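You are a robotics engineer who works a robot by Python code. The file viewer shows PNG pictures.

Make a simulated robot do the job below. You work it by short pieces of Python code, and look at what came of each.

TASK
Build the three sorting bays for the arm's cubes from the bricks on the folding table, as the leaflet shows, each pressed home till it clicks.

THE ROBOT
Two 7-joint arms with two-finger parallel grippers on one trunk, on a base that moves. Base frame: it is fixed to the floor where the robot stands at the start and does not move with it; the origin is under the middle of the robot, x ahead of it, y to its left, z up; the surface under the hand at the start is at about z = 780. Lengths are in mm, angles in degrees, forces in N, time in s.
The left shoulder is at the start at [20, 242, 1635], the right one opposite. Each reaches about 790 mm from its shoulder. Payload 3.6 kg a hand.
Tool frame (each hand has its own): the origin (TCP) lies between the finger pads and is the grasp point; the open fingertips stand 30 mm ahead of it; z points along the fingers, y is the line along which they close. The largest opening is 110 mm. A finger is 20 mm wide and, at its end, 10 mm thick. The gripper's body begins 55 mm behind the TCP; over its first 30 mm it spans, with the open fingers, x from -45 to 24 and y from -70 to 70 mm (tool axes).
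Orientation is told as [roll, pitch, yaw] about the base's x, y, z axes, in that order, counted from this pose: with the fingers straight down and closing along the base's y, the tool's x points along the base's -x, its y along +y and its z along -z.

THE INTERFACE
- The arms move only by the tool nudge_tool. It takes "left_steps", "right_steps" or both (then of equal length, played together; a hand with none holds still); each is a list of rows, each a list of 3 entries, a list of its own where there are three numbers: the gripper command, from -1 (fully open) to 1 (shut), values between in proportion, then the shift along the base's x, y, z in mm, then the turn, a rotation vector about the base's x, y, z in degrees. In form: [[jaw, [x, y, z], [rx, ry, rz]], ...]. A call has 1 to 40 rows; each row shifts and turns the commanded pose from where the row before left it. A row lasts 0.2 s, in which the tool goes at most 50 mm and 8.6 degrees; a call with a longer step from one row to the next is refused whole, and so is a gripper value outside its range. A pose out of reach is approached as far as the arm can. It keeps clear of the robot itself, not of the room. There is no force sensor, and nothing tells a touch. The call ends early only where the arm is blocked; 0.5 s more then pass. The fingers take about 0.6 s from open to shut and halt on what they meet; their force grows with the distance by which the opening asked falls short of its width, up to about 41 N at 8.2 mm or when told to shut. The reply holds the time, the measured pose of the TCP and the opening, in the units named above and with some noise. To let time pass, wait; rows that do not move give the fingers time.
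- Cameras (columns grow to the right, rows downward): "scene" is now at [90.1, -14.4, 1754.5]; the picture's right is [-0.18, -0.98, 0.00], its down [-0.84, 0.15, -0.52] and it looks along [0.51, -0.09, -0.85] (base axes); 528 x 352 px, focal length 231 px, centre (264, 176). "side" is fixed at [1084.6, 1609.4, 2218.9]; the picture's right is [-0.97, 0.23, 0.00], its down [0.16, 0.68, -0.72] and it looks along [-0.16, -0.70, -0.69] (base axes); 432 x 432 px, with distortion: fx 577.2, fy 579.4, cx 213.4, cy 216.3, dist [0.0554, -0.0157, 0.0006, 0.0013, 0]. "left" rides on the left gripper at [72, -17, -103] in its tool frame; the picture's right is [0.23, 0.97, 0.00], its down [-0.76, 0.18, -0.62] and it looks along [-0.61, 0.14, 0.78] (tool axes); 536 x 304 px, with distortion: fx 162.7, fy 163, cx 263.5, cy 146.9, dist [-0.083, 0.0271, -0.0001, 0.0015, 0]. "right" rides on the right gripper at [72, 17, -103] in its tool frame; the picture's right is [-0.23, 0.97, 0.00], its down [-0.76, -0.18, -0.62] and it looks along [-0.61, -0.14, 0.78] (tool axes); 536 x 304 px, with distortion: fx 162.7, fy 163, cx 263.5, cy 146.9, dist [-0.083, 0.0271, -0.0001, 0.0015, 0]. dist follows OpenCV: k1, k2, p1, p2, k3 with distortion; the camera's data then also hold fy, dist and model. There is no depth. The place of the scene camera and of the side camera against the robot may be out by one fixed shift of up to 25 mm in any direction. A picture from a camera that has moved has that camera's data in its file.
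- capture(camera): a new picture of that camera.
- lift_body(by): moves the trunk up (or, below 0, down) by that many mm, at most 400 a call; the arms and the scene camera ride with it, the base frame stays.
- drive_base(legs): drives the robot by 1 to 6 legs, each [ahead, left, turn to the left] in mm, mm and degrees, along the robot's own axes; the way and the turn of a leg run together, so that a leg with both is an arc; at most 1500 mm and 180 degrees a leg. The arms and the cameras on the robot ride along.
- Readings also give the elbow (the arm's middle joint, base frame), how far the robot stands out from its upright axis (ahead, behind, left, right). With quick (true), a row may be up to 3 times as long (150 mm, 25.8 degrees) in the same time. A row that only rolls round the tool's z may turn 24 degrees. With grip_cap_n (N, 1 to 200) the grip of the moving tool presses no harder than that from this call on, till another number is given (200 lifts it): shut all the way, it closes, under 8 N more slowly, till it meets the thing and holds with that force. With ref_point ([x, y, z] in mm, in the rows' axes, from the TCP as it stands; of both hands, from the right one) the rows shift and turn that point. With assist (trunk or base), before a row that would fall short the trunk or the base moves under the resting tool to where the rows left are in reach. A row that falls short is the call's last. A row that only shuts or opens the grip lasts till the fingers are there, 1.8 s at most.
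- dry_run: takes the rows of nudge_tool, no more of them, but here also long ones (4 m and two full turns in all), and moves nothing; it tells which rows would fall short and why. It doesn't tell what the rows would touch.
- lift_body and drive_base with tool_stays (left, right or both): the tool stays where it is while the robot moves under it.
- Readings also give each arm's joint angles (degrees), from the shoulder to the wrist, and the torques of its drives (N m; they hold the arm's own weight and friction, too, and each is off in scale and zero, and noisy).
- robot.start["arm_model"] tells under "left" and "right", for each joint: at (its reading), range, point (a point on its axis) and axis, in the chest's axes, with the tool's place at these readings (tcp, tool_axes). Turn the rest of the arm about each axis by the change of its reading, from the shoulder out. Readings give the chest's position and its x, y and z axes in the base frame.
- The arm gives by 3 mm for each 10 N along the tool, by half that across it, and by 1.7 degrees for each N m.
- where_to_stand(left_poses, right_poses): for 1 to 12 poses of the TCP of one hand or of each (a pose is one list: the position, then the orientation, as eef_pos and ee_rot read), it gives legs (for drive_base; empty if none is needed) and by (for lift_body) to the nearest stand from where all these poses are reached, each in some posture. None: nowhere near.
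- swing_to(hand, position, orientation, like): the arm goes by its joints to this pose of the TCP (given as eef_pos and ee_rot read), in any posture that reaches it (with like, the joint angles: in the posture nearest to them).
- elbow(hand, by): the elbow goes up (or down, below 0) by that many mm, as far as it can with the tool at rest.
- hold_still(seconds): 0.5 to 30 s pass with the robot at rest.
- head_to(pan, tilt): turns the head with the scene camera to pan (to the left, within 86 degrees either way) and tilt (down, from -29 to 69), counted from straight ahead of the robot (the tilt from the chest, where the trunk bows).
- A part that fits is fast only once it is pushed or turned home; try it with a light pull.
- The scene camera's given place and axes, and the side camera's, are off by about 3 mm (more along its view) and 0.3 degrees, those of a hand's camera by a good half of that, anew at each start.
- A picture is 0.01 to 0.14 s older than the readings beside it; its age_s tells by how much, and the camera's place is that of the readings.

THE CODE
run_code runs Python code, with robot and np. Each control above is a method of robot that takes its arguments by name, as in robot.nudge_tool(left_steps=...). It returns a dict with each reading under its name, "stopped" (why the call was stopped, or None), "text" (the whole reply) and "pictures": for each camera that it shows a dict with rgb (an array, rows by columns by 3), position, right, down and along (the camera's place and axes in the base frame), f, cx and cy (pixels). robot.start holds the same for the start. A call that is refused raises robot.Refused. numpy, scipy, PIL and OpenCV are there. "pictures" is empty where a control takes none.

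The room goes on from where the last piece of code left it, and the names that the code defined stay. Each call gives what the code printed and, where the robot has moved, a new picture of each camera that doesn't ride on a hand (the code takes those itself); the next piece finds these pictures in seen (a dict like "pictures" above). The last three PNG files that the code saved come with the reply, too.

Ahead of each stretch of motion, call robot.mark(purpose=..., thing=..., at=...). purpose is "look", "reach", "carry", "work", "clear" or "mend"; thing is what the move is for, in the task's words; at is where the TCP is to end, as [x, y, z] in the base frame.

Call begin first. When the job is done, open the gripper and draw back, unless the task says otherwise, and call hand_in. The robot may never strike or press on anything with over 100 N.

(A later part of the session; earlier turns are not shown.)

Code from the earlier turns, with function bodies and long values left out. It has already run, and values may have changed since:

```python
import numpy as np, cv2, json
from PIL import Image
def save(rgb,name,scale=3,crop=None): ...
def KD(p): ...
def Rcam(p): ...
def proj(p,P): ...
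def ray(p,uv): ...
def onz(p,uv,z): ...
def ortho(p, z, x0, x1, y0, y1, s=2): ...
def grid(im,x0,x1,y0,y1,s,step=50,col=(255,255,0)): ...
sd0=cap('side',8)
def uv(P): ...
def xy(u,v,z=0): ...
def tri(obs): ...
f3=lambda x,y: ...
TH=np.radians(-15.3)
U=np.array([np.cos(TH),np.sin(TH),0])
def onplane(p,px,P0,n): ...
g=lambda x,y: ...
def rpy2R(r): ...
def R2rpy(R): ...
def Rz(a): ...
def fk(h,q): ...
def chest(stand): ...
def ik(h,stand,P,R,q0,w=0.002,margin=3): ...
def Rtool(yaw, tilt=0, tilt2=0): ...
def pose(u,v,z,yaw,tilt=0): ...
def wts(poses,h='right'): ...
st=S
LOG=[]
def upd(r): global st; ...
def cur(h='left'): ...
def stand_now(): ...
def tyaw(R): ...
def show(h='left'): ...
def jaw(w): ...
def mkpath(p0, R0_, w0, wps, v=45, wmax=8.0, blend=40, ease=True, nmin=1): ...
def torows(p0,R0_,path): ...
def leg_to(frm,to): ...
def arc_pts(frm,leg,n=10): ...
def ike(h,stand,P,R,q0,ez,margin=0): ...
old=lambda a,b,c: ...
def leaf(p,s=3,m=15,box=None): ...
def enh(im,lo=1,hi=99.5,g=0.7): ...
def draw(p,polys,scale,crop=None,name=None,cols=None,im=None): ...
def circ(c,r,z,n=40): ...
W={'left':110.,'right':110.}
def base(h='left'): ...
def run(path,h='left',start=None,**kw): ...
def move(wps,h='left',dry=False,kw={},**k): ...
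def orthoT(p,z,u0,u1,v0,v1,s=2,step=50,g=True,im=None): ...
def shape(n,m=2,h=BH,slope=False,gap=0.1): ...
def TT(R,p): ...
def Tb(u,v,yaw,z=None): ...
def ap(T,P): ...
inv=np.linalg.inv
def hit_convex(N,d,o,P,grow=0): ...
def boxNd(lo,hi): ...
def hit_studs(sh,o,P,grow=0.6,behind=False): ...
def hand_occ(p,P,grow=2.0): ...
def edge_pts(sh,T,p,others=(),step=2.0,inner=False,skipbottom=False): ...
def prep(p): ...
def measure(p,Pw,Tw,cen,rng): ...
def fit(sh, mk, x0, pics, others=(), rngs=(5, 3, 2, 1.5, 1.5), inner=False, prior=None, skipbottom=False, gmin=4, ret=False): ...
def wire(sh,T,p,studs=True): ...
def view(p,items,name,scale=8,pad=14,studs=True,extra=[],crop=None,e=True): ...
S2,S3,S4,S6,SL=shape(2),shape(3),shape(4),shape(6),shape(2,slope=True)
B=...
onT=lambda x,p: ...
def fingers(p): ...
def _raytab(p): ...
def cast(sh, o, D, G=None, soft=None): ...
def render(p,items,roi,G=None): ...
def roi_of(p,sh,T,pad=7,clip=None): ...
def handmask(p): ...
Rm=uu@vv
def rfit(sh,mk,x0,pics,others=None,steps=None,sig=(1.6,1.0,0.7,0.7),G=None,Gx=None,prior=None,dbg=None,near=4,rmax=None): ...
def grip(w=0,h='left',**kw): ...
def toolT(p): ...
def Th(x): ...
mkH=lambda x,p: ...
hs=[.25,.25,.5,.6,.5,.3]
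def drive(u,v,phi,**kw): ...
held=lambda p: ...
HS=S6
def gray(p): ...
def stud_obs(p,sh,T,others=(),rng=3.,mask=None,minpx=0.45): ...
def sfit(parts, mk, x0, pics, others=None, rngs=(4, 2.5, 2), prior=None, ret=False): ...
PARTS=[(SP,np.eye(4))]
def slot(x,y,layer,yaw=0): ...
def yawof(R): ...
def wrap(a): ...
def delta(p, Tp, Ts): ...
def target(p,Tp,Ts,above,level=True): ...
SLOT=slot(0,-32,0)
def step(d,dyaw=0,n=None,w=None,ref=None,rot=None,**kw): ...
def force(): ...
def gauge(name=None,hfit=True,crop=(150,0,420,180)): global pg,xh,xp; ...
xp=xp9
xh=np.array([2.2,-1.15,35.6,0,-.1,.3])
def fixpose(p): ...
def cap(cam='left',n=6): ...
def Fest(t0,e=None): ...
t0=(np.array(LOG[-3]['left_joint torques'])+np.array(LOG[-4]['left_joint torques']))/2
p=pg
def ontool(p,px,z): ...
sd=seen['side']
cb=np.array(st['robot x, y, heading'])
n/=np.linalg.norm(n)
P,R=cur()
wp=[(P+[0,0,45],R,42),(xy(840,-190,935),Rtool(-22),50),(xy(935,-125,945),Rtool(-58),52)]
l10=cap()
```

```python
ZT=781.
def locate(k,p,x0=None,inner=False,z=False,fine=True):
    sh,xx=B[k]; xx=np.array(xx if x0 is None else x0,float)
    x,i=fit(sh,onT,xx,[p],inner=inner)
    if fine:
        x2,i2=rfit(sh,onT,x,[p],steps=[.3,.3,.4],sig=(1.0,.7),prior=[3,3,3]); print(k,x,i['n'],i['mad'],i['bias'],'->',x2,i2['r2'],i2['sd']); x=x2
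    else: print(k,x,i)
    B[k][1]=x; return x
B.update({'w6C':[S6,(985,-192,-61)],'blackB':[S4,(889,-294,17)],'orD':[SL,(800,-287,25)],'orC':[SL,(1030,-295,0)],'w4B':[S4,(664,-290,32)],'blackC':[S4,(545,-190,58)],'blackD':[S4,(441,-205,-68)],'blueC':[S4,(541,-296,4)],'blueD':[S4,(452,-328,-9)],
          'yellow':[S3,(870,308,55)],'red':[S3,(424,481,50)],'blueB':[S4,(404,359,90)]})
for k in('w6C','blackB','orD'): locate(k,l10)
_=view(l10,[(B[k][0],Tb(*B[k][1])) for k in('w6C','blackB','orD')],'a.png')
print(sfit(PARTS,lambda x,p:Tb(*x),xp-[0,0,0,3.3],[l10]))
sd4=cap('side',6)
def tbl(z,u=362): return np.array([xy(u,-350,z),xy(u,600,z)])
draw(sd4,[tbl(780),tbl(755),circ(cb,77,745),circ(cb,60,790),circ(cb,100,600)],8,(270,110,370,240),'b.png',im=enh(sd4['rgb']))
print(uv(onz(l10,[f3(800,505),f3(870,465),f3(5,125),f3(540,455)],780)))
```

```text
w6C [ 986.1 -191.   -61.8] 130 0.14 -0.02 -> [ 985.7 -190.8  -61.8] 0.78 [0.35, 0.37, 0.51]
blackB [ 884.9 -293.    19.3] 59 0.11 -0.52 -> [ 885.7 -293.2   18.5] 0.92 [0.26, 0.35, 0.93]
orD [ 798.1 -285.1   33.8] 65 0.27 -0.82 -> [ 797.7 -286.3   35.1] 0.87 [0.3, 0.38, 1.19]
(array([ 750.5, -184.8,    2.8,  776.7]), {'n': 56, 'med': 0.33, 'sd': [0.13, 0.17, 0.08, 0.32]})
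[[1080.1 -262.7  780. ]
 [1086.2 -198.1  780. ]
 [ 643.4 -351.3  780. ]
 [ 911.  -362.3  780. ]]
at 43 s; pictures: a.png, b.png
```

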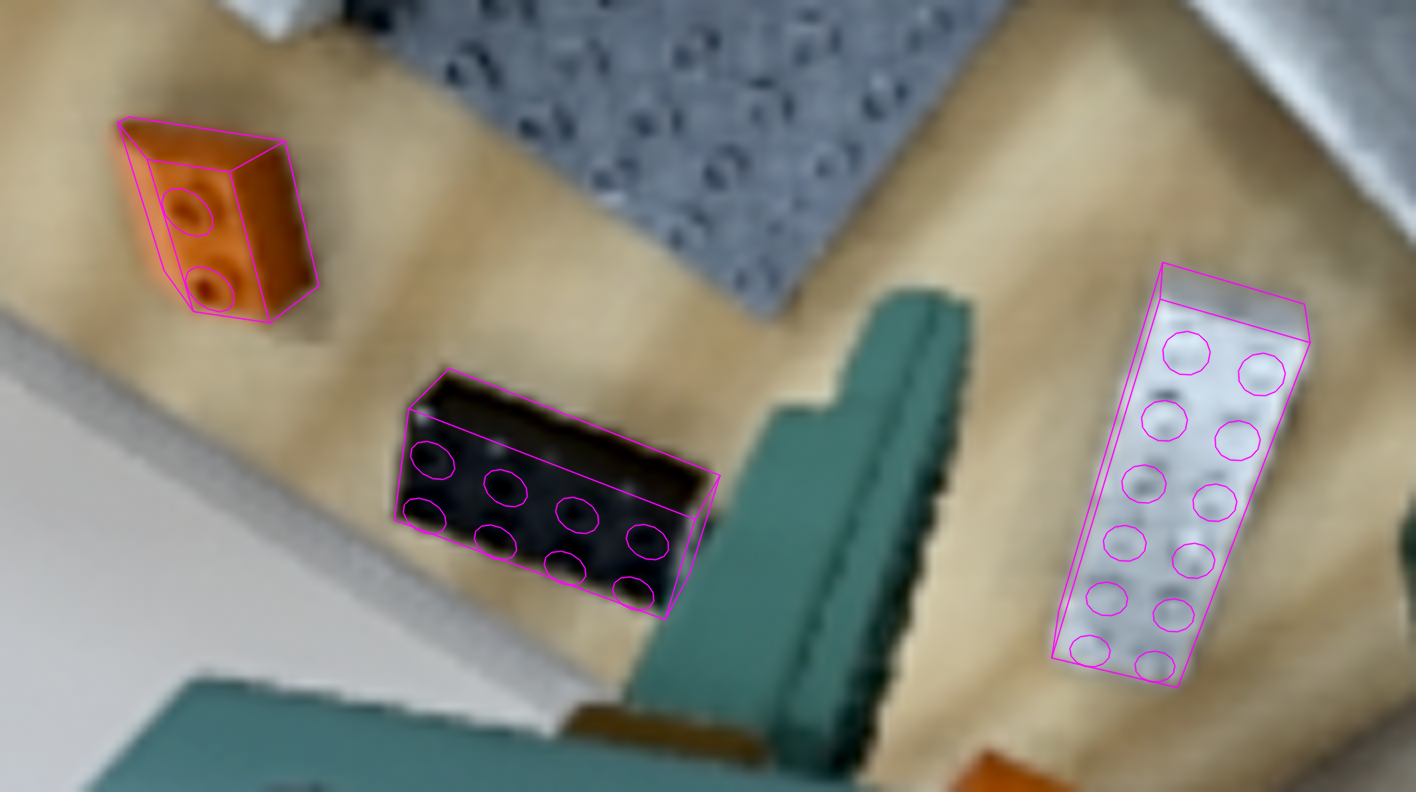

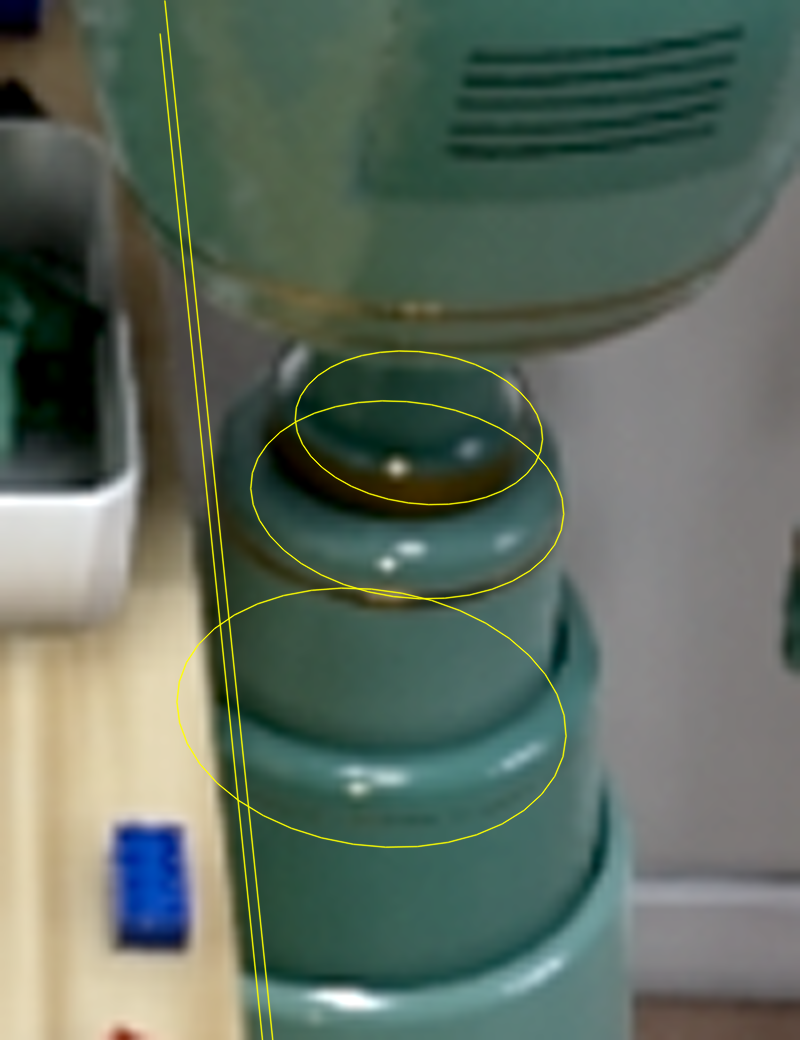

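```python
MOUNT=TT(Rm.T,[72.1+1.15,-17.0+1.2,-103.2])
drive(263,-50,-80); show(); print(st['stands out'])
l11=cap()
for k in('w6C','blackB'): locate(k,l11)
save(l11['rgb'],'a.png',3)
Image.fromarray(orthoT(l11,800,850,1130,-400,-120,4)).save('b.png')
```

```text
t 44.3 stopped None left tcp [ 935.7 -213.7  943.1] rot [  0.1   0.  -57.7] w 52.6 elbow [ 753.7   10.9 1105.6] q [-9.8, 52.4, 32.9, 84.6, 94.5, -123.1, 40.9] stand [ 257.4  -48.5  -80.2 -349.2]
[330.0, 324.0, 698.0, 404.0]
w6C [ 988.  -189.5  -61.9] 123 0.22 -0.36 -> [ 986.8 -189.   -61.8] 0.75 [0.29, 0.35, 0.5]
blackB [ 885.7 -291.    19.2] 85 0.15 -0.48 -> [ 886.2 -291.    19.1] 0.9 [0.26, 0.21, 0.57]
at 44 s; pictures: scene, side, a.png, b.png
```

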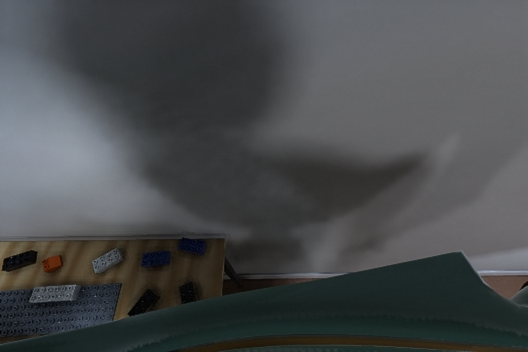

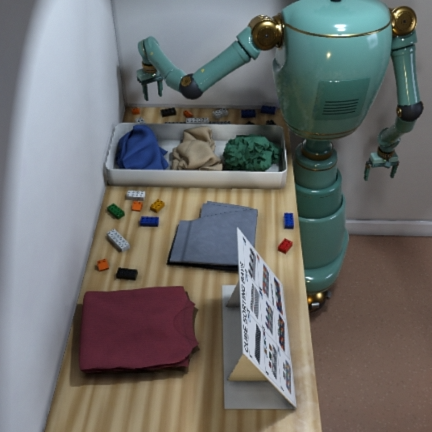

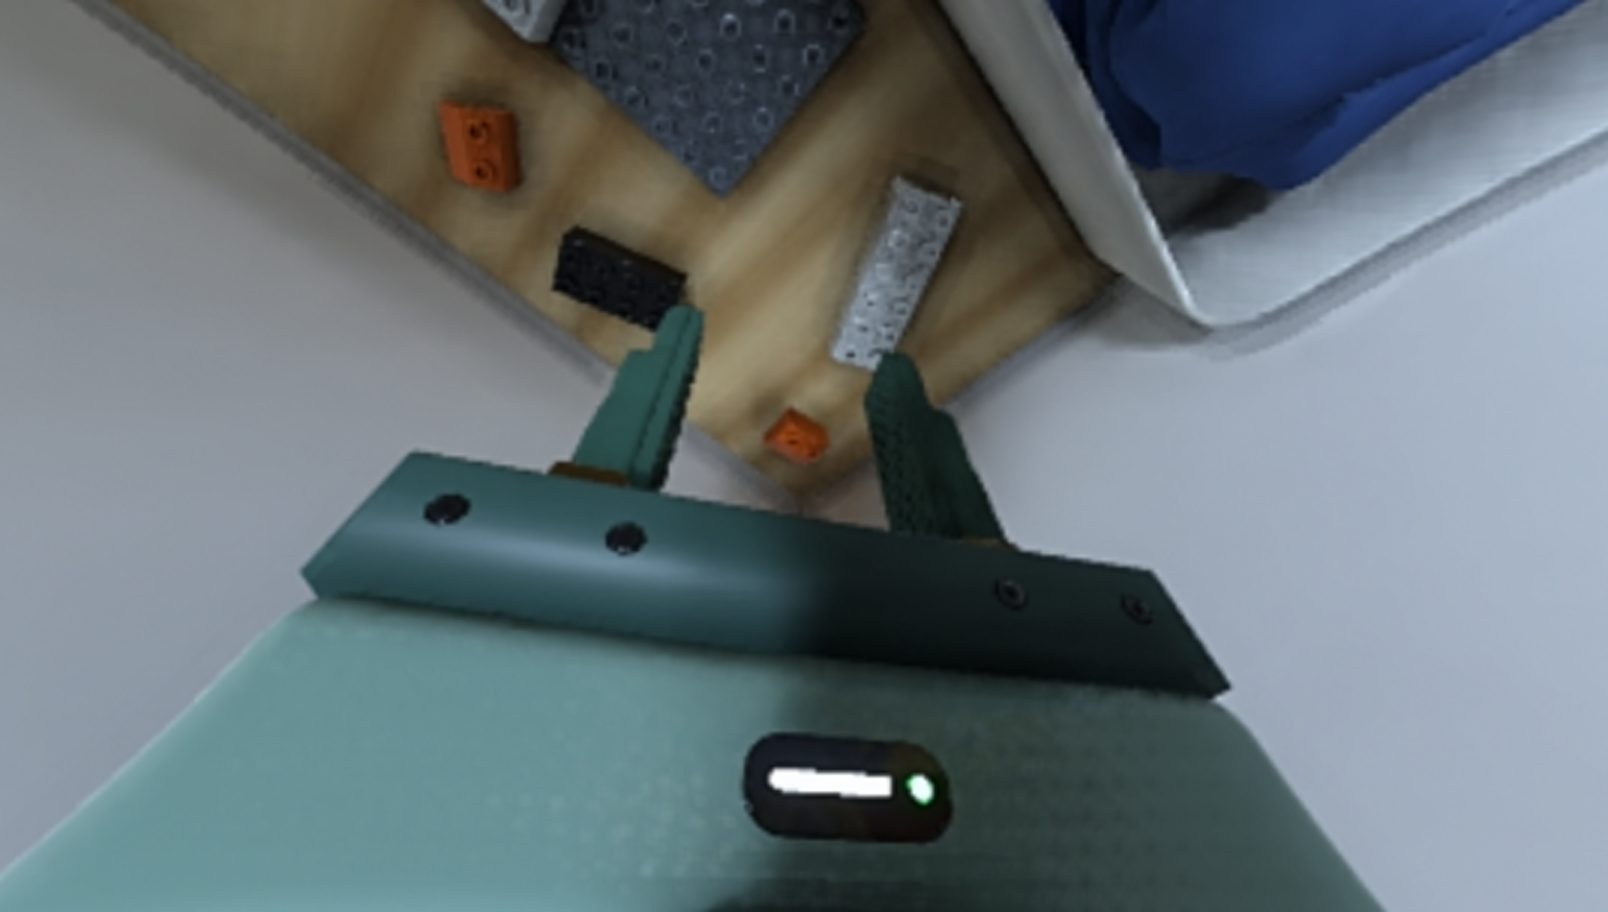

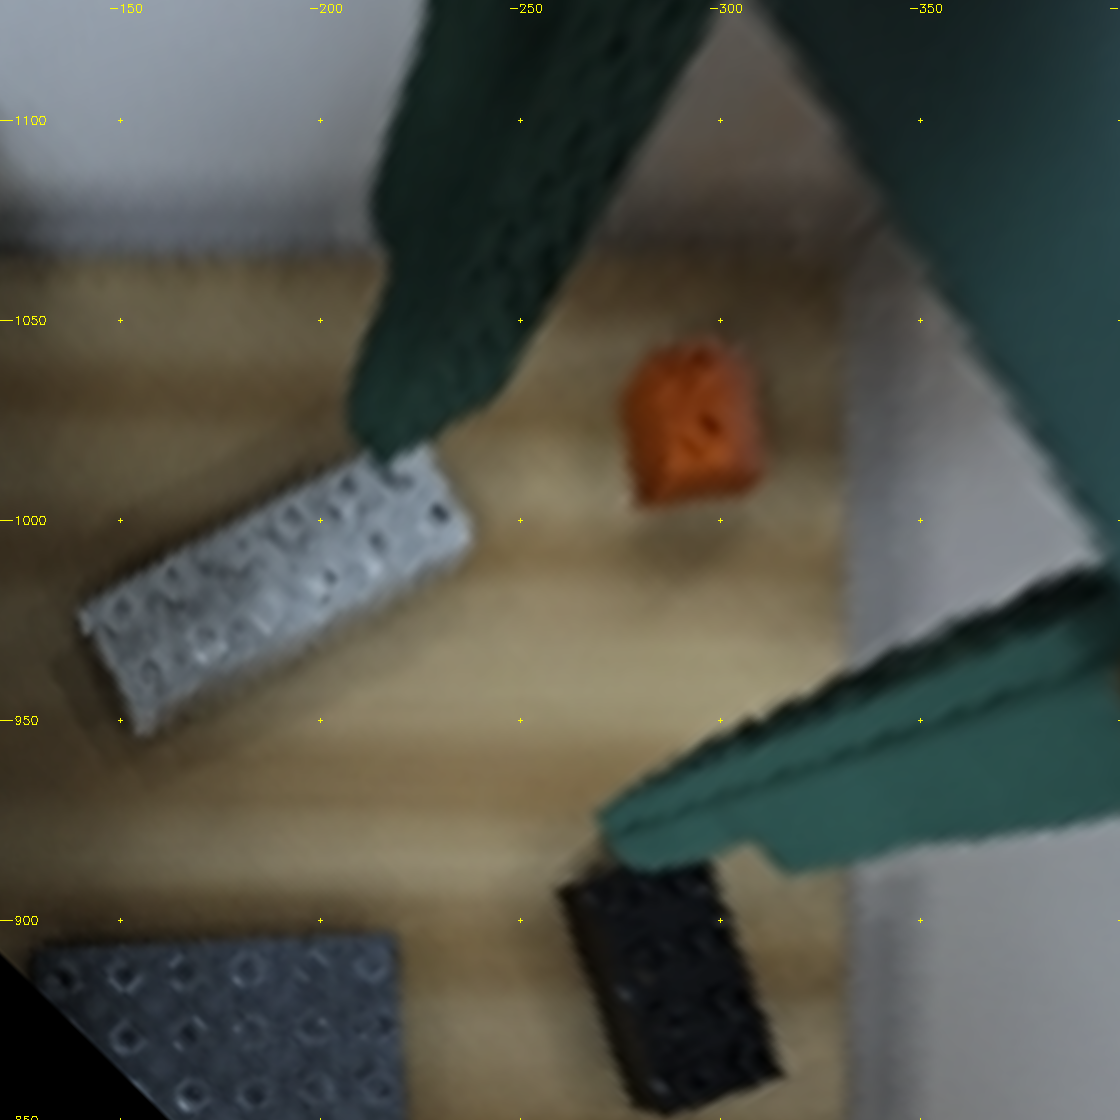

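```python
ZG=819.3
def checked(wp,**k):
    t=move(wp,dry=True,**k)
    if 'every row' not in t: raise RuntimeError(t)
    return move(wp,**k)
def heldfit(x0=None,dbg=None,prior=[4,2,3,.4,.4,1]):
    global xh
    p=cap(); xh,i=rfit(HS,mkH,xh if x0 is None else x0,[p],steps=hs,prior=prior,dbg=dbg); print(' held',xh.round(2).tolist(),i['r2'],i['sd'],'w',st['left_grip_width']); return p
u_,v_,a_=986.5,-189.5,-61.8
checked([(xy(u_,v_,865),Rtool(a_),52),(xy(u_,v_,ZG),Rtool(a_),50)],v=40,blend=25); show()
grip(0); HS=S6; HY=0
p=heldfit([0,0,37.5,0,0,0],'a.png')
```

```text
t 45.8 stopped None left tcp [ 986.1 -189.8  820.3] rot [ -0.1   0.5 -61.8] w 50.5 elbow [ 751.4  -47.  1084.9] q [6.2, 48.5, 22.9, 48.7, 72.0, -94.8, 2.2] stand [ 257.4  -48.3  -80.2 -349.2]
 held [-0.16, -0.19, 38.65, -0.01, -0.35, 0.67] 0.75 [0.26, 0.17, 0.45, 0.33, 0.3, 0.18] w 30.5
at 46 s; pictures: scene, side, a.png
```

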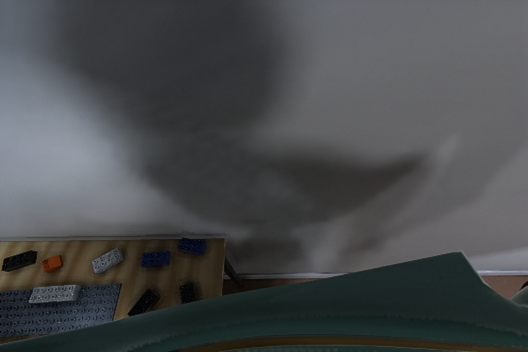

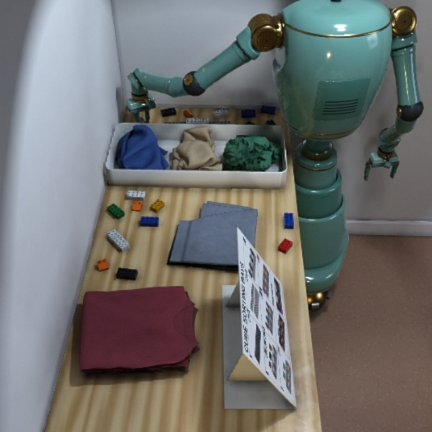

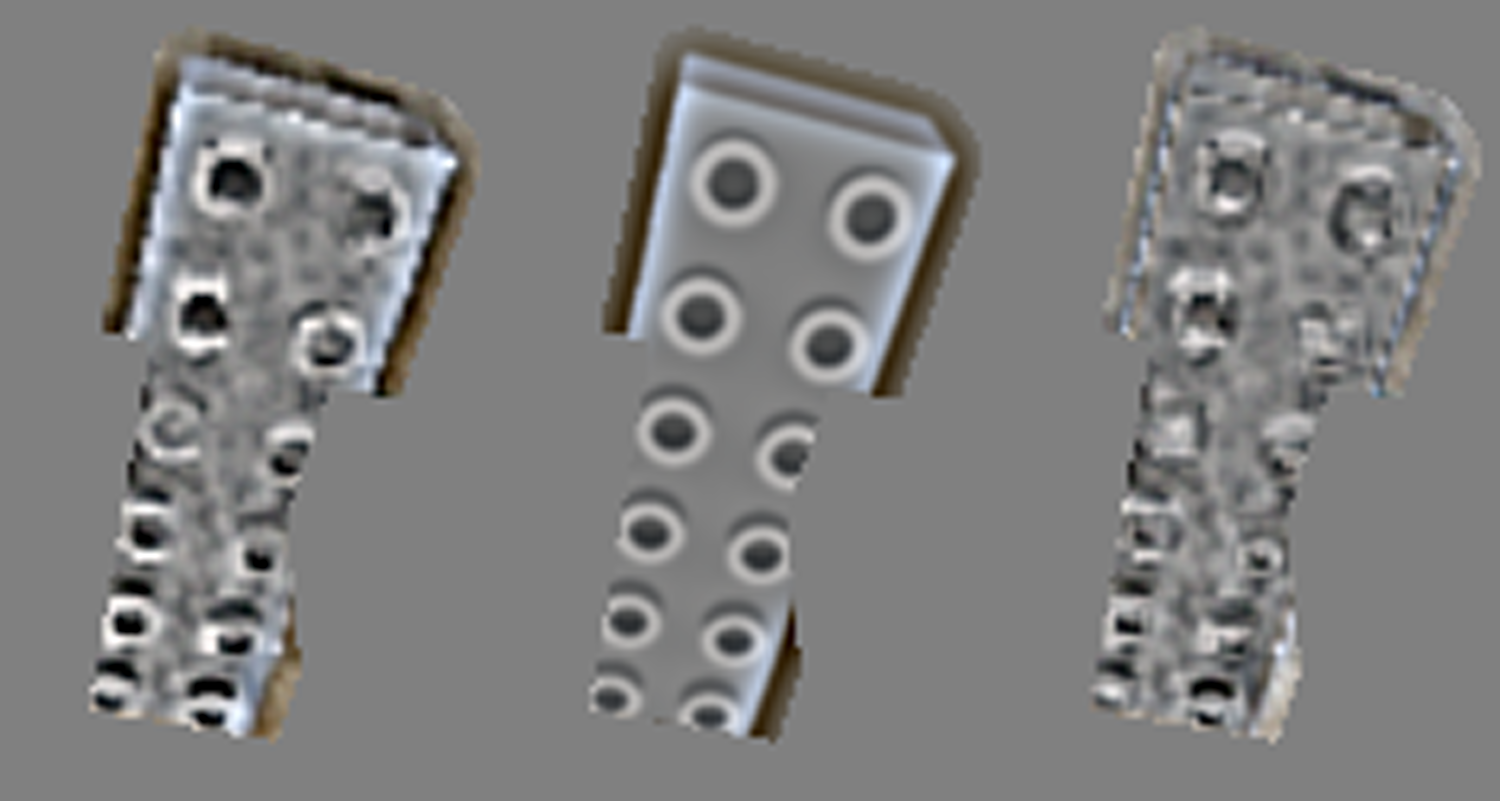

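```python
def hoverpose(p,off,above,xpl=None):
    Tp=Tb(*(xp if xpl is None else xpl)); return target(p,Tp,TT(np.eye(3),[off[0],off[1],0])@SLOT,above)
xp=np.array([751.6,-184.0,2.95,777.7])
SLOT=slot(96,-32,0)
P,R=hoverpose(p,(3.5,0),13); print(uv(P),tyaw(R))
robot.mark(purpose='carry',thing='white 2x6 brick',at=[float(x) for x in P-[0,0,13]])
P0,R_=cur()
checked([(P0+[0,0,48],R_,0),(P+[0,0,32]+U*8,R,0),(P,R,0)],blend=20,v=40); show()
rel=gauge('a.png')
```

```text
[ 852.4 -210.7  838.9] [0.  0.  3.6]
t 49.2 stopped None left tcp [ 852.4 -209.   837.3] rot [-0.2 -0.1  3.6] w 30.5 elbow [ 678.9   22.  1032.9] q [-11.3, 32.7, 30.5, 92.3, 73.9, -114.8, 97.6] stand [ 257.4  -48.3  -80.2 -349.6]
 held [-0.43, -0.18, 39.19, 0.55, -0.67, 0.75] 0.79
 plate [751.51, -183.36, 2.98, 777.76] 24 0.18 | brick off slot [3.88, 0.85, 10.76] [-0.75, -0.78, -0.13] | tcp [ 852.4 -209.   837.3] [-0.2 -0.1  3.6] cam tcp [ 852.4 -209.   837.3] w 30.5 tq [3.1, 11.84, 5.7, 6.63, 0.07, -0.02, -0.12]
at 49 s; pictures: scene, side, a.png
```

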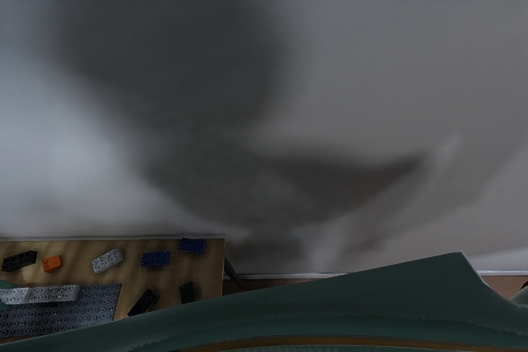

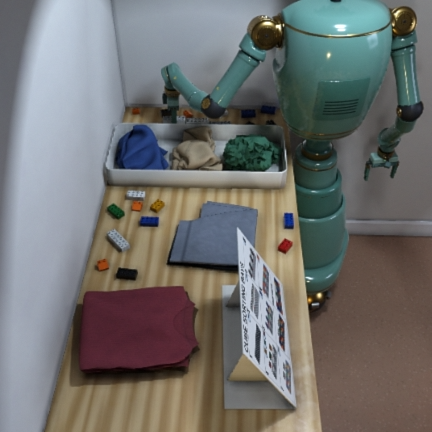

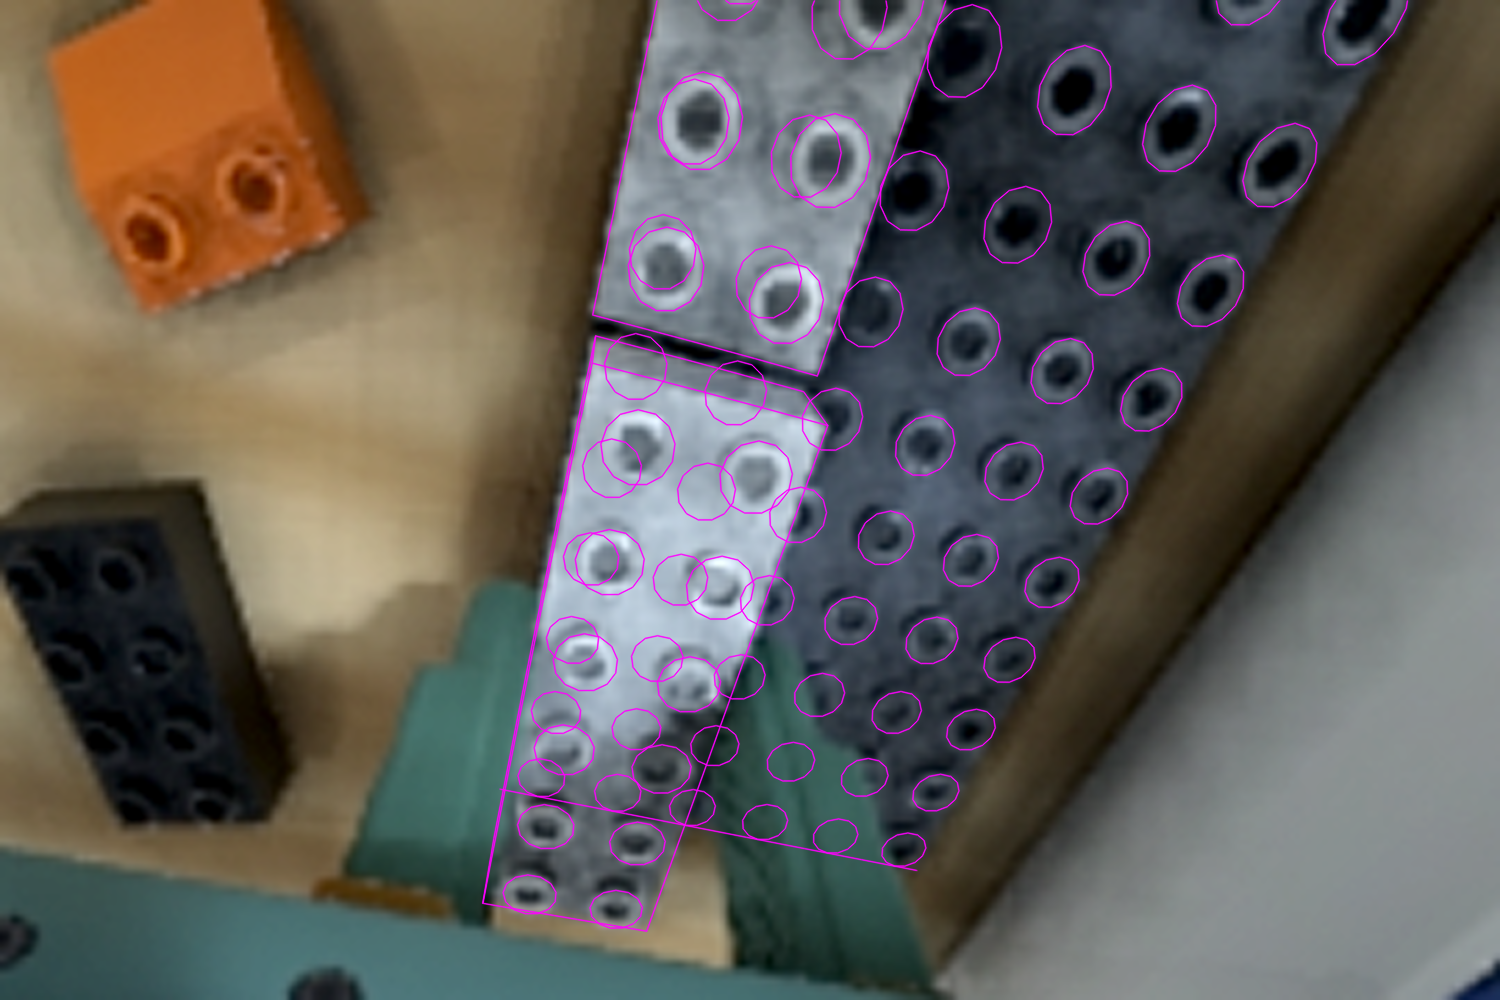

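```python
def rowsrun(rows,**kw):
    r=upd(robot.nudge_tool(left_steps=[[jaw(w),[float(x) for x in d],[float(x) for x in rv]] for w,d,rv in rows],**kw)); W['left']=rows[-1][0]
    if r['stopped']: print('STOPPED',r['stopped'])
    return r
O3=np.zeros(3)
def seat(rel,over=17,bias=(0,0),stop=6.0,name=None,thing=''):
    global OVER,t0
    Ts=Tb(*xp)@SLOT; Tc=Ts@rel; P,R=cur(); t0=np.array(st['left_joint torques'])
    dy=-yawof(rel[:3,:3]); d=Ts[:3,3]-Tc[:3,3]+Tb(*xp)[:3,:3]@[bias[0],bias[1],0]
    d+=Rz(dy)@(P-Tc[:3,3])-(P-Tc[:3,3]); h=rel[2,3]
    robot.mark(purpose='work',thing=thing,at=[float(x) for x in P+d])
    a=max(h-stop,0); rest=h-a+over
    rows=[(0,[d[0]*.7,d[1]*.7,-a*.4],[0,0,dy]),(0,[d[0]*.3,d[1]*.3,-a*.6],O3)]+[(0,[0,0,-rest*f],O3) for f in(.14,.2,.26,.24,.16)]
    rowsrun(rows); OVER=over; 
    r=gauge(name); z=cur()[0][2]; OVER=z-(P[2]-h-over); print(' fell',round(P[2]-z,2),'of',round(h,2),'over',round(OVER,1),'F',Fest(t0)[0])
    return r
def pull(up=2.5,name=None):
    global UP
    z=cur()[0][2]; tot=OVER+up
    rowsrun([(0,[0,0,tot*f],O3) for f in(.55,.33,.12)]); r=gauge(name); UP=cur()[0][2]-z; print(' rose',round(UP,2),'F',Fest(t0)[0]); return r
rel=seat(rel,bias=(.15,0),thing='white 2x6 brick')
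```

```text
held [-0.4, -0.1, 39.17, 0.38, -0.19, 0.79] 0.74
 plate [751.56, -184.29, 2.9, 776.63] 23 0.21 | brick off slot [0.35, -0.16, -0.4] [-0.48, -0.39, -0.19] | tcp [ 848.9 -211.4  825. ] [-0.1 -0.2  3.5] cam tcp [ 848.9 -211.4  825. ] w 30.5 tq [-1.16, 1.31, -2.79, -3.53, 0.03, 1.24, -0.02]
 fell 12.3 of 10.76 over 15.5 F 33.147942936405826
at 51 s; pictures: scene, side
```

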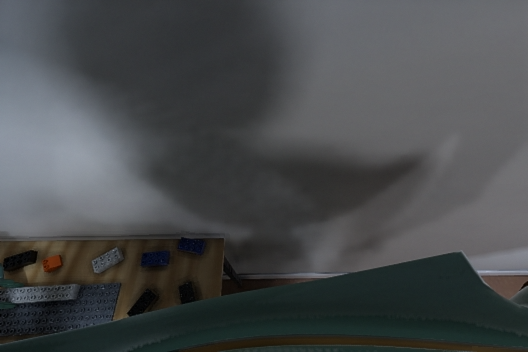

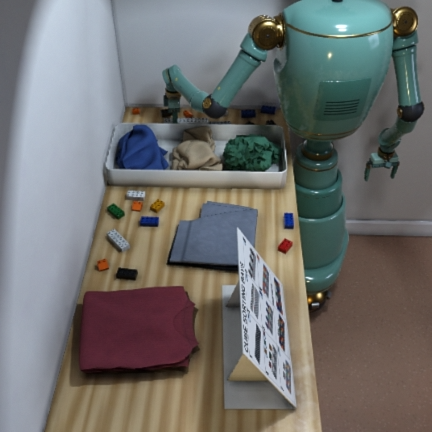

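```python
rel=pull(2.5,'a.png')
```

```text
held [-0.34, -0.09, 39.14, 0.37, -0.07, 0.8] 0.73
 plate [752.27, -185.06, 3.44, 778.75] 23 0.2 | brick off slot [0.26, -0.2, -0.28] [-0.57, -0.17, -0.24] | tcp [ 849.9 -211.2  827.2] [-0.2 -0.1  4. ] cam tcp [ 849.9 -211.2  827.2] w 30.4 tq [3.3, 13.0, 5.82, 6.72, 0.19, -0.07, -0.07]
 rose 2.2 F -1.7777603040959022
at 52 s; pictures: scene, side, a.png
```

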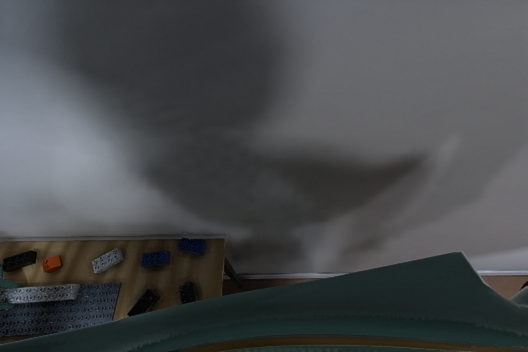

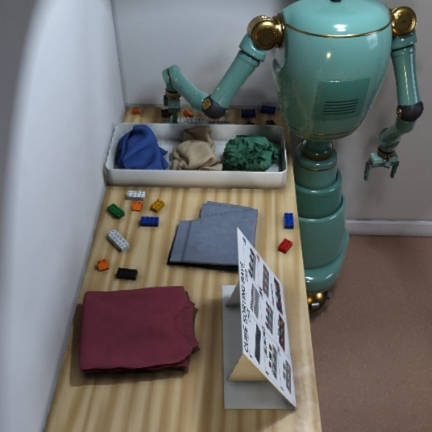

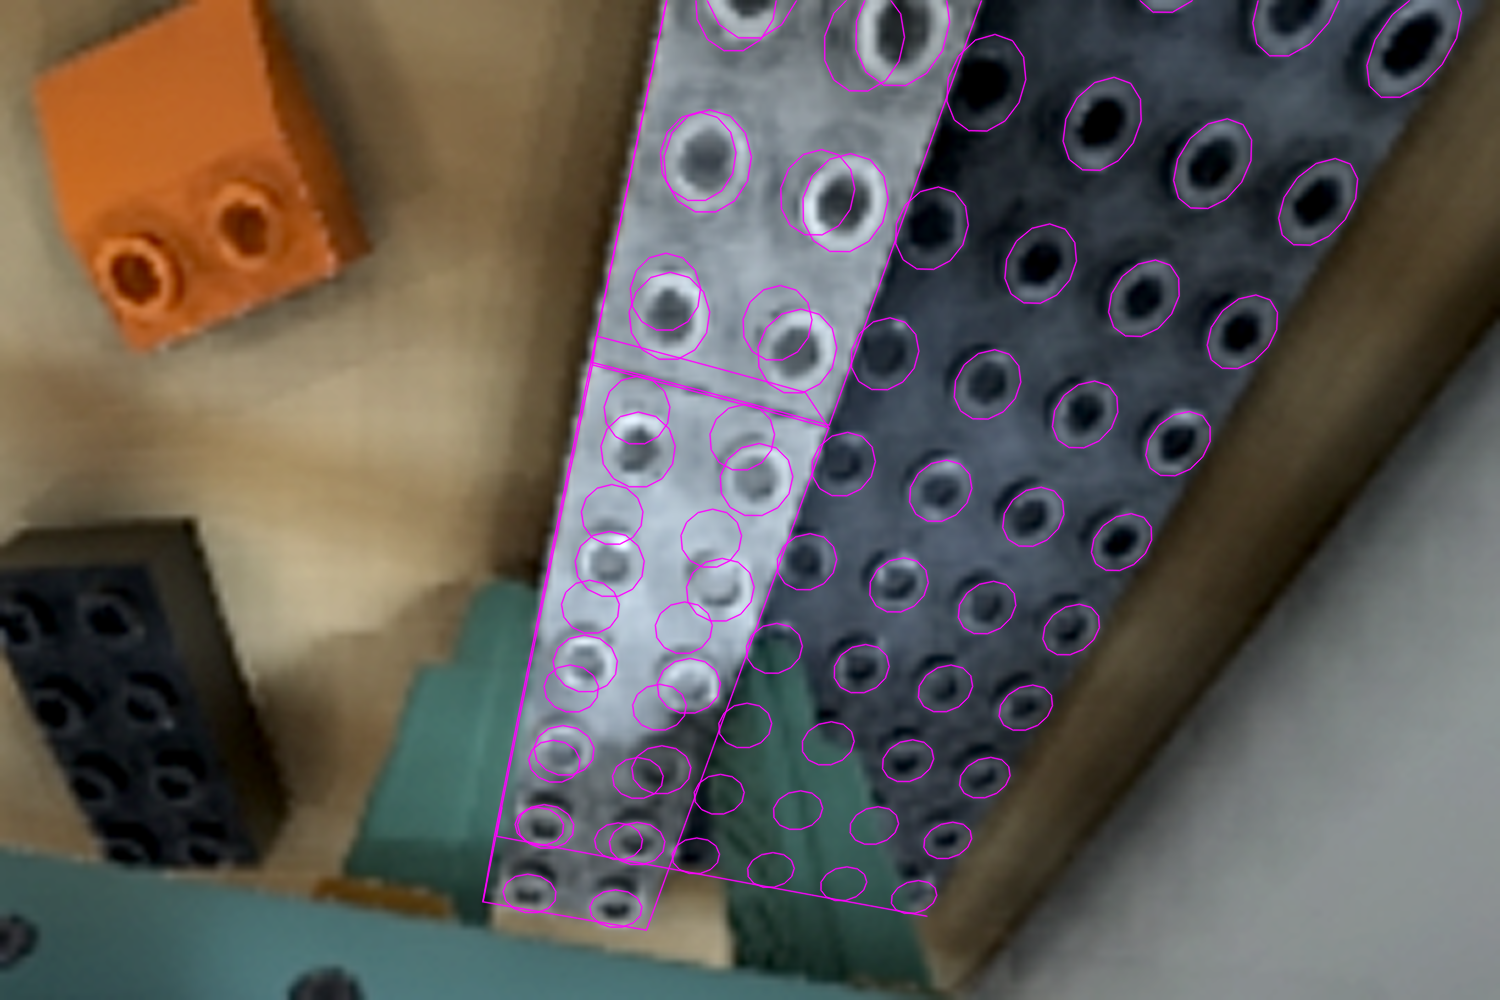

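```python
def release(thing,w=42,lift=45):
    global xp
    PARTS.append((HS,SLOT)); P,R=cur()
    robot.mark(purpose='clear',thing=thing,at=[float(x) for x in P+[0,0,lift]])
    rowsrun([(0,[0,0,-UP],O3),(w,O3,O3),(w,O3,O3),(w,O3,O3)]); xp=xp.copy(); xp[3]=777.5
    print('released w',st['left_grip_width'])
    P,R=cur(); return (P+[0,0,lift],R,w)
up=release('white 2x6 brick')
robot.mark(purpose='reach',thing='third white 2x6 brick',at=[float(x) for x in xy(986,486,ZG)])
checked([up,(xy(875,-175,950),Rtool(-10),48),(xy(950,10,962),Rtool(-48.5),52)]); show()
drive(261,410,-80); show()
p=cap()
for k in('w6A','green','orA','blackA'): locate(k,p)
_=view(p,[(B[k][0],Tb(*B[k][1])) for k in('w6A','green','orA','blackA','blueA')],'a.png')
```

```text
released w 42.4
t 55.2 stopped None left tcp [949.5   9.4 960.8] rot [ -0.1  -0.3 -49. ] w 51.1 elbow [ 685.   106.2 1082.9] q [-29.8, 35.3, 74.3, 89.9, 97.1, -137.7, 27.6] stand [ 257.4  -48.3  -80.2 -349.8]
t 58.5 stopped stopped in leg 1: the robot was blocked; the commanded pose is now the measured one left tcp [949.8 123.1 960.9] rot [  0.   -0.3 -48.9] w 51.1 elbow [ 686.6  222.2 1083.5] q [-29.8, 35.3, 74.3, 90.0, 97.1, -137.7, 27.7] stand [ 262.3   66.4  -80.2 -349.9]
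numpy/_core/fromnumeric.py:3860: RuntimeWarning: Mean of empty slice.
  return _methods._mean(a, axis=axis, dtype=dtype,
numpy/_core/_methods.py:144: RuntimeWarning: invalid value encountered in scalar divide
  ret = ret.dtype.type(ret / rcount)
Traceback (most recent call last):
  File "code42", line 14, in <module>
    for k in('w6A','green','orA','blackA'): locate(k,p)
                                            ~~~~~~^^^^^
  File "code36", line 7, in locate
    x2,i2=rfit(sh,onT,x,[p],steps=[.3,.3,.4],sig=(1.0,.7),prior=[3,3,3]); print(k,x,i['n'],i['mad'],i['bias'],'->',x2,i2['r2'],i2['sd']); x=x2
          ~~~~^^^^^^^^^^^^^^^^^^^^^^^^^^^^^^^^^^^^^^^^^^^^^^^^^^^^^^^^^^
  File "code23", line 97, in rfit
    J=np.vstack(Js)/4; r=np.concatenate(rs)/4; Pm=np.diag(1/np.array(prior if prior is not None else [30.]*len(x))**2)
      ~~~~~~~~~^^^^
ValueError: need at least one array to concatenate
at 59 s; pictures: scene, side
```

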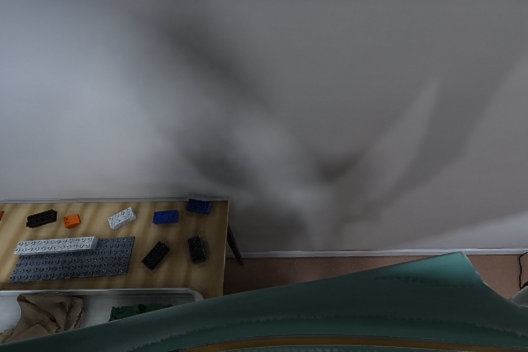

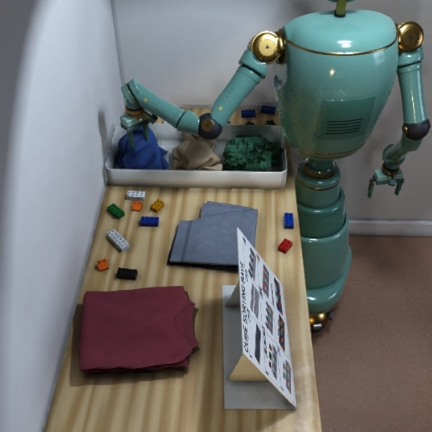

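```python
print(st['text'])
for e in LOG[-8:]: print(e['t'],uv(e['chest position']),e['robot x, y, heading'],e['stands out'])
sd5=cap('side',6); sc5=cap('scene',6)
a=enh(sd4['rgb'])[100:345,255:400]; b=enh(sd5['rgb'])[100:345,255:400]
save(np.hstack([a,b]),'a.png',5)
d=np.abs(sd5['rgb'].astype(float)/sd5['rgb'][200:,:300].mean()-sd0['rgb'].astype(float)/sd0['rgb'][200:,:300].mean())
save(np.hstack([sd0['rgb'][90:300,90:320],sd5['rgb'][90:300,90:320],np.clip(d*300,0,255).astype(np.uint8)[90:300,90:320]]),'b.png',2.3)
```

```text
t: 58.5
left_eef_pos: [948.6, -131.9, 960.9]
left_ee_rot: [0.0, -0.3, -64.2]
left_grip_width: 51.1
left_joint angles: [-29.8, 35.3, 74.3, 90.0, 97.1, -137.7, 27.7]
left_joint torques: [-2.73, 13.94, 6.28, 5.54, 0.09, -0.07, -0.1]
left_elbow: [720.9, 33.1, 1083.5]
right_eef_pos: [-68.7, -43.5, 568.6]
right_ee_rot: [-0.1, 0.0, -95.5]
right_grip_width: 109.9
right_joint angles: [-25.8, 11.8, 0.0, 66.7, 28.2, -43.4, 3.7]
right_joint torques: [-2.12, 3.03, 1.67, 2.25, 0.02, 0.07, -0.02]
right_elbow: [-29.3, 102.4, 1004.9]
trunk travel left (down, up): [-399.0, 364.0]
robot x, y, heading: [270.5, -5.2, -95.5]
stands out: [250.0, 313.0, 748.0, 404.0]
chest position: [265.4, -32.6, 1285.1]
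chest axes: [[-0.0931, -0.9929, -0.0738], [0.9956, -0.0934, 0.0006], [-0.0074, -0.0734, 0.9973]]
head pan, tilt: [-10.2, 58.7]
stopped in leg 1: the robot was blocked; the commanded pose is now the measured one
45.8 [ 265.8  -74.9 1285.8] [235.5, -114.5, -95.5] [314.0, 324.0, 753.0, 404.0]
46.4 [ 265.9  -75.  1285.8] [235.5, -114.5, -95.5] [314.0, 324.0, 752.0, 404.0]
49.2 [ 265.7  -75.  1285.4] [235.5, -114.5, -95.5] [318.0, 324.0, 611.0, 404.0]
50.8 [ 260.6  -72.8 1286.5] [235.5, -114.4, -95.4] [320.0, 324.0, 606.0, 406.0]
51.7 [ 265.3  -74.2 1284.9] [235.6, -114.6, -95.5] [320.0, 324.0, 607.0, 404.0]
52.6 [ 265.1  -74.1 1285.1] [235.5, -114.5, -95.5] [319.0, 324.0, 606.0, 404.0]
55.2 [ 265.1  -74.  1285.2] [235.5, -114.5, -95.5] [250.0, 324.0, 749.0, 404.0]
58.5 [ 264.6   38.6 1285.1] [270.5, -5.2, -95.5] [250.0, 313.0, 748.0, 404.0]
at 59 s; pictures: a.png, b.png
```

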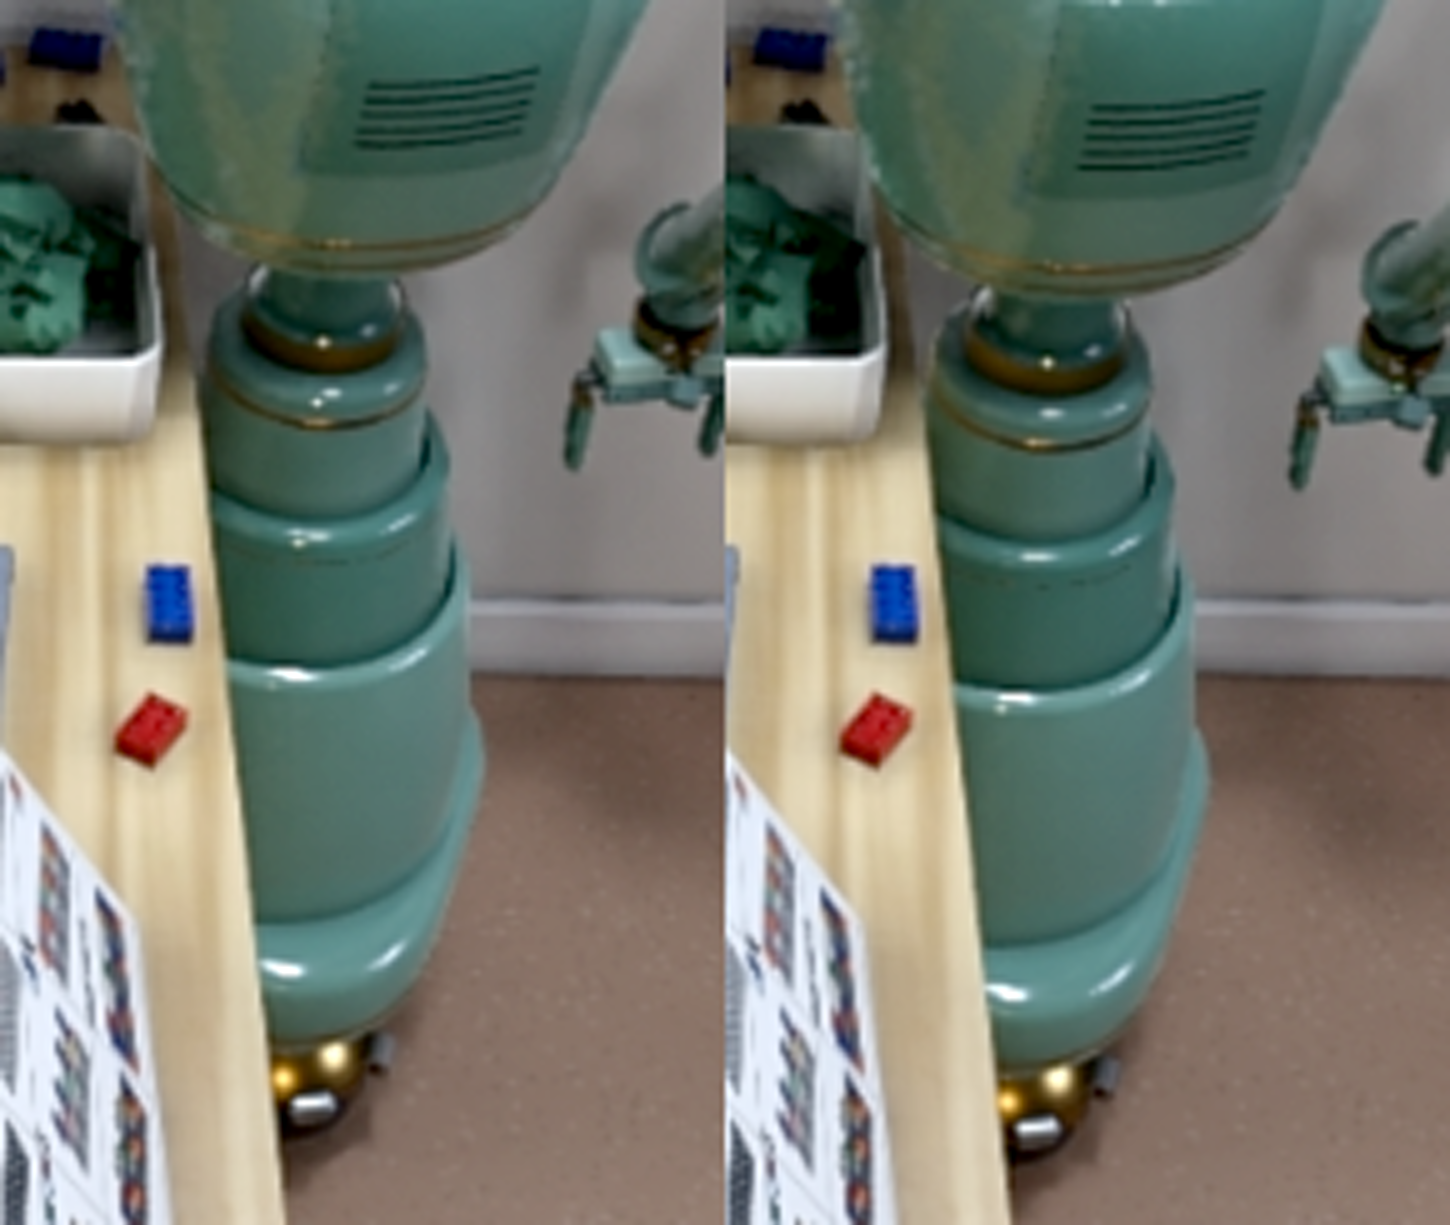

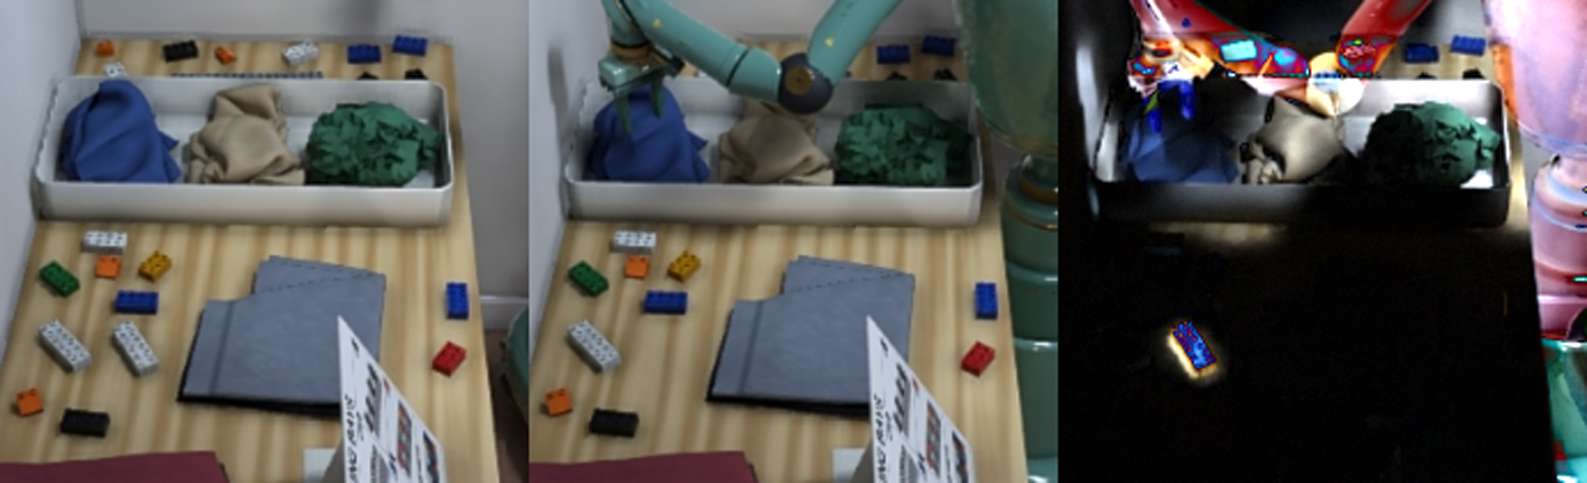

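```python
def stand_now():
    c=np.array(st['chest position'])-330*np.array(st['chest axes'][2]); p=uv(c)
    return np.array([p[0],p[1],st['robot x, y, heading'][2]-np.degrees(TH),st['chest position'][2]-1635])
def drives(*tos,**kw):
    s=stand_now(); legs=[]
    for t in tos: legs.append(leg_to(s,t)); s=t
    r=upd(robot.drive_base(legs=legs,**kw))
    if r['stopped']: show(); raise RuntimeError(r['stopped'])
    return r
print(stand_now())
drives((240,120,-80),(243,470,-80)); show()
p=cap()
for k in('w6A','green','orA','blackA'):
    try: locate(k,p)
    except Exception as e: print(k,'not seen')
_=view(p,[(B[k][0],Tb(*B[k][1])) for k in('w6A','green','orA','blackA','blueA')],'a.png')
```

```text
[ 260.6   62.6  -80.2 -349.9]
t 62.1 stopped None left tcp [931.5 534.7 960.5] rot [  0.   -0.3 -48.8] w 51.1 elbow [ 664.1  632.2 1082.9] q [-29.8, 35.3, 74.3, 89.9, 97.1, -137.7, 27.7] stand [ 243.6  473.1  -79.8 -349.5]
w6A [991.3 482.3 -48.8] 130 0.14 0.12 -> [990.9 482.5 -48.7] 0.69 [0.56, 0.58, 0.66]
green not seen
orA [1020.   599.8  -67.5] 65 0.2 -0.39 -> [1020.1  599.8  -68.1] 0.72 [0.59, 0.63, 1.7]
blackA [936.2 635.8  -5.6] 104 0.22 -0.45 -> [935.6 635.8  -5.9] 0.75 [0.28, 0.21, 0.52]
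at 62 s; pictures: scene, side, a.png
```

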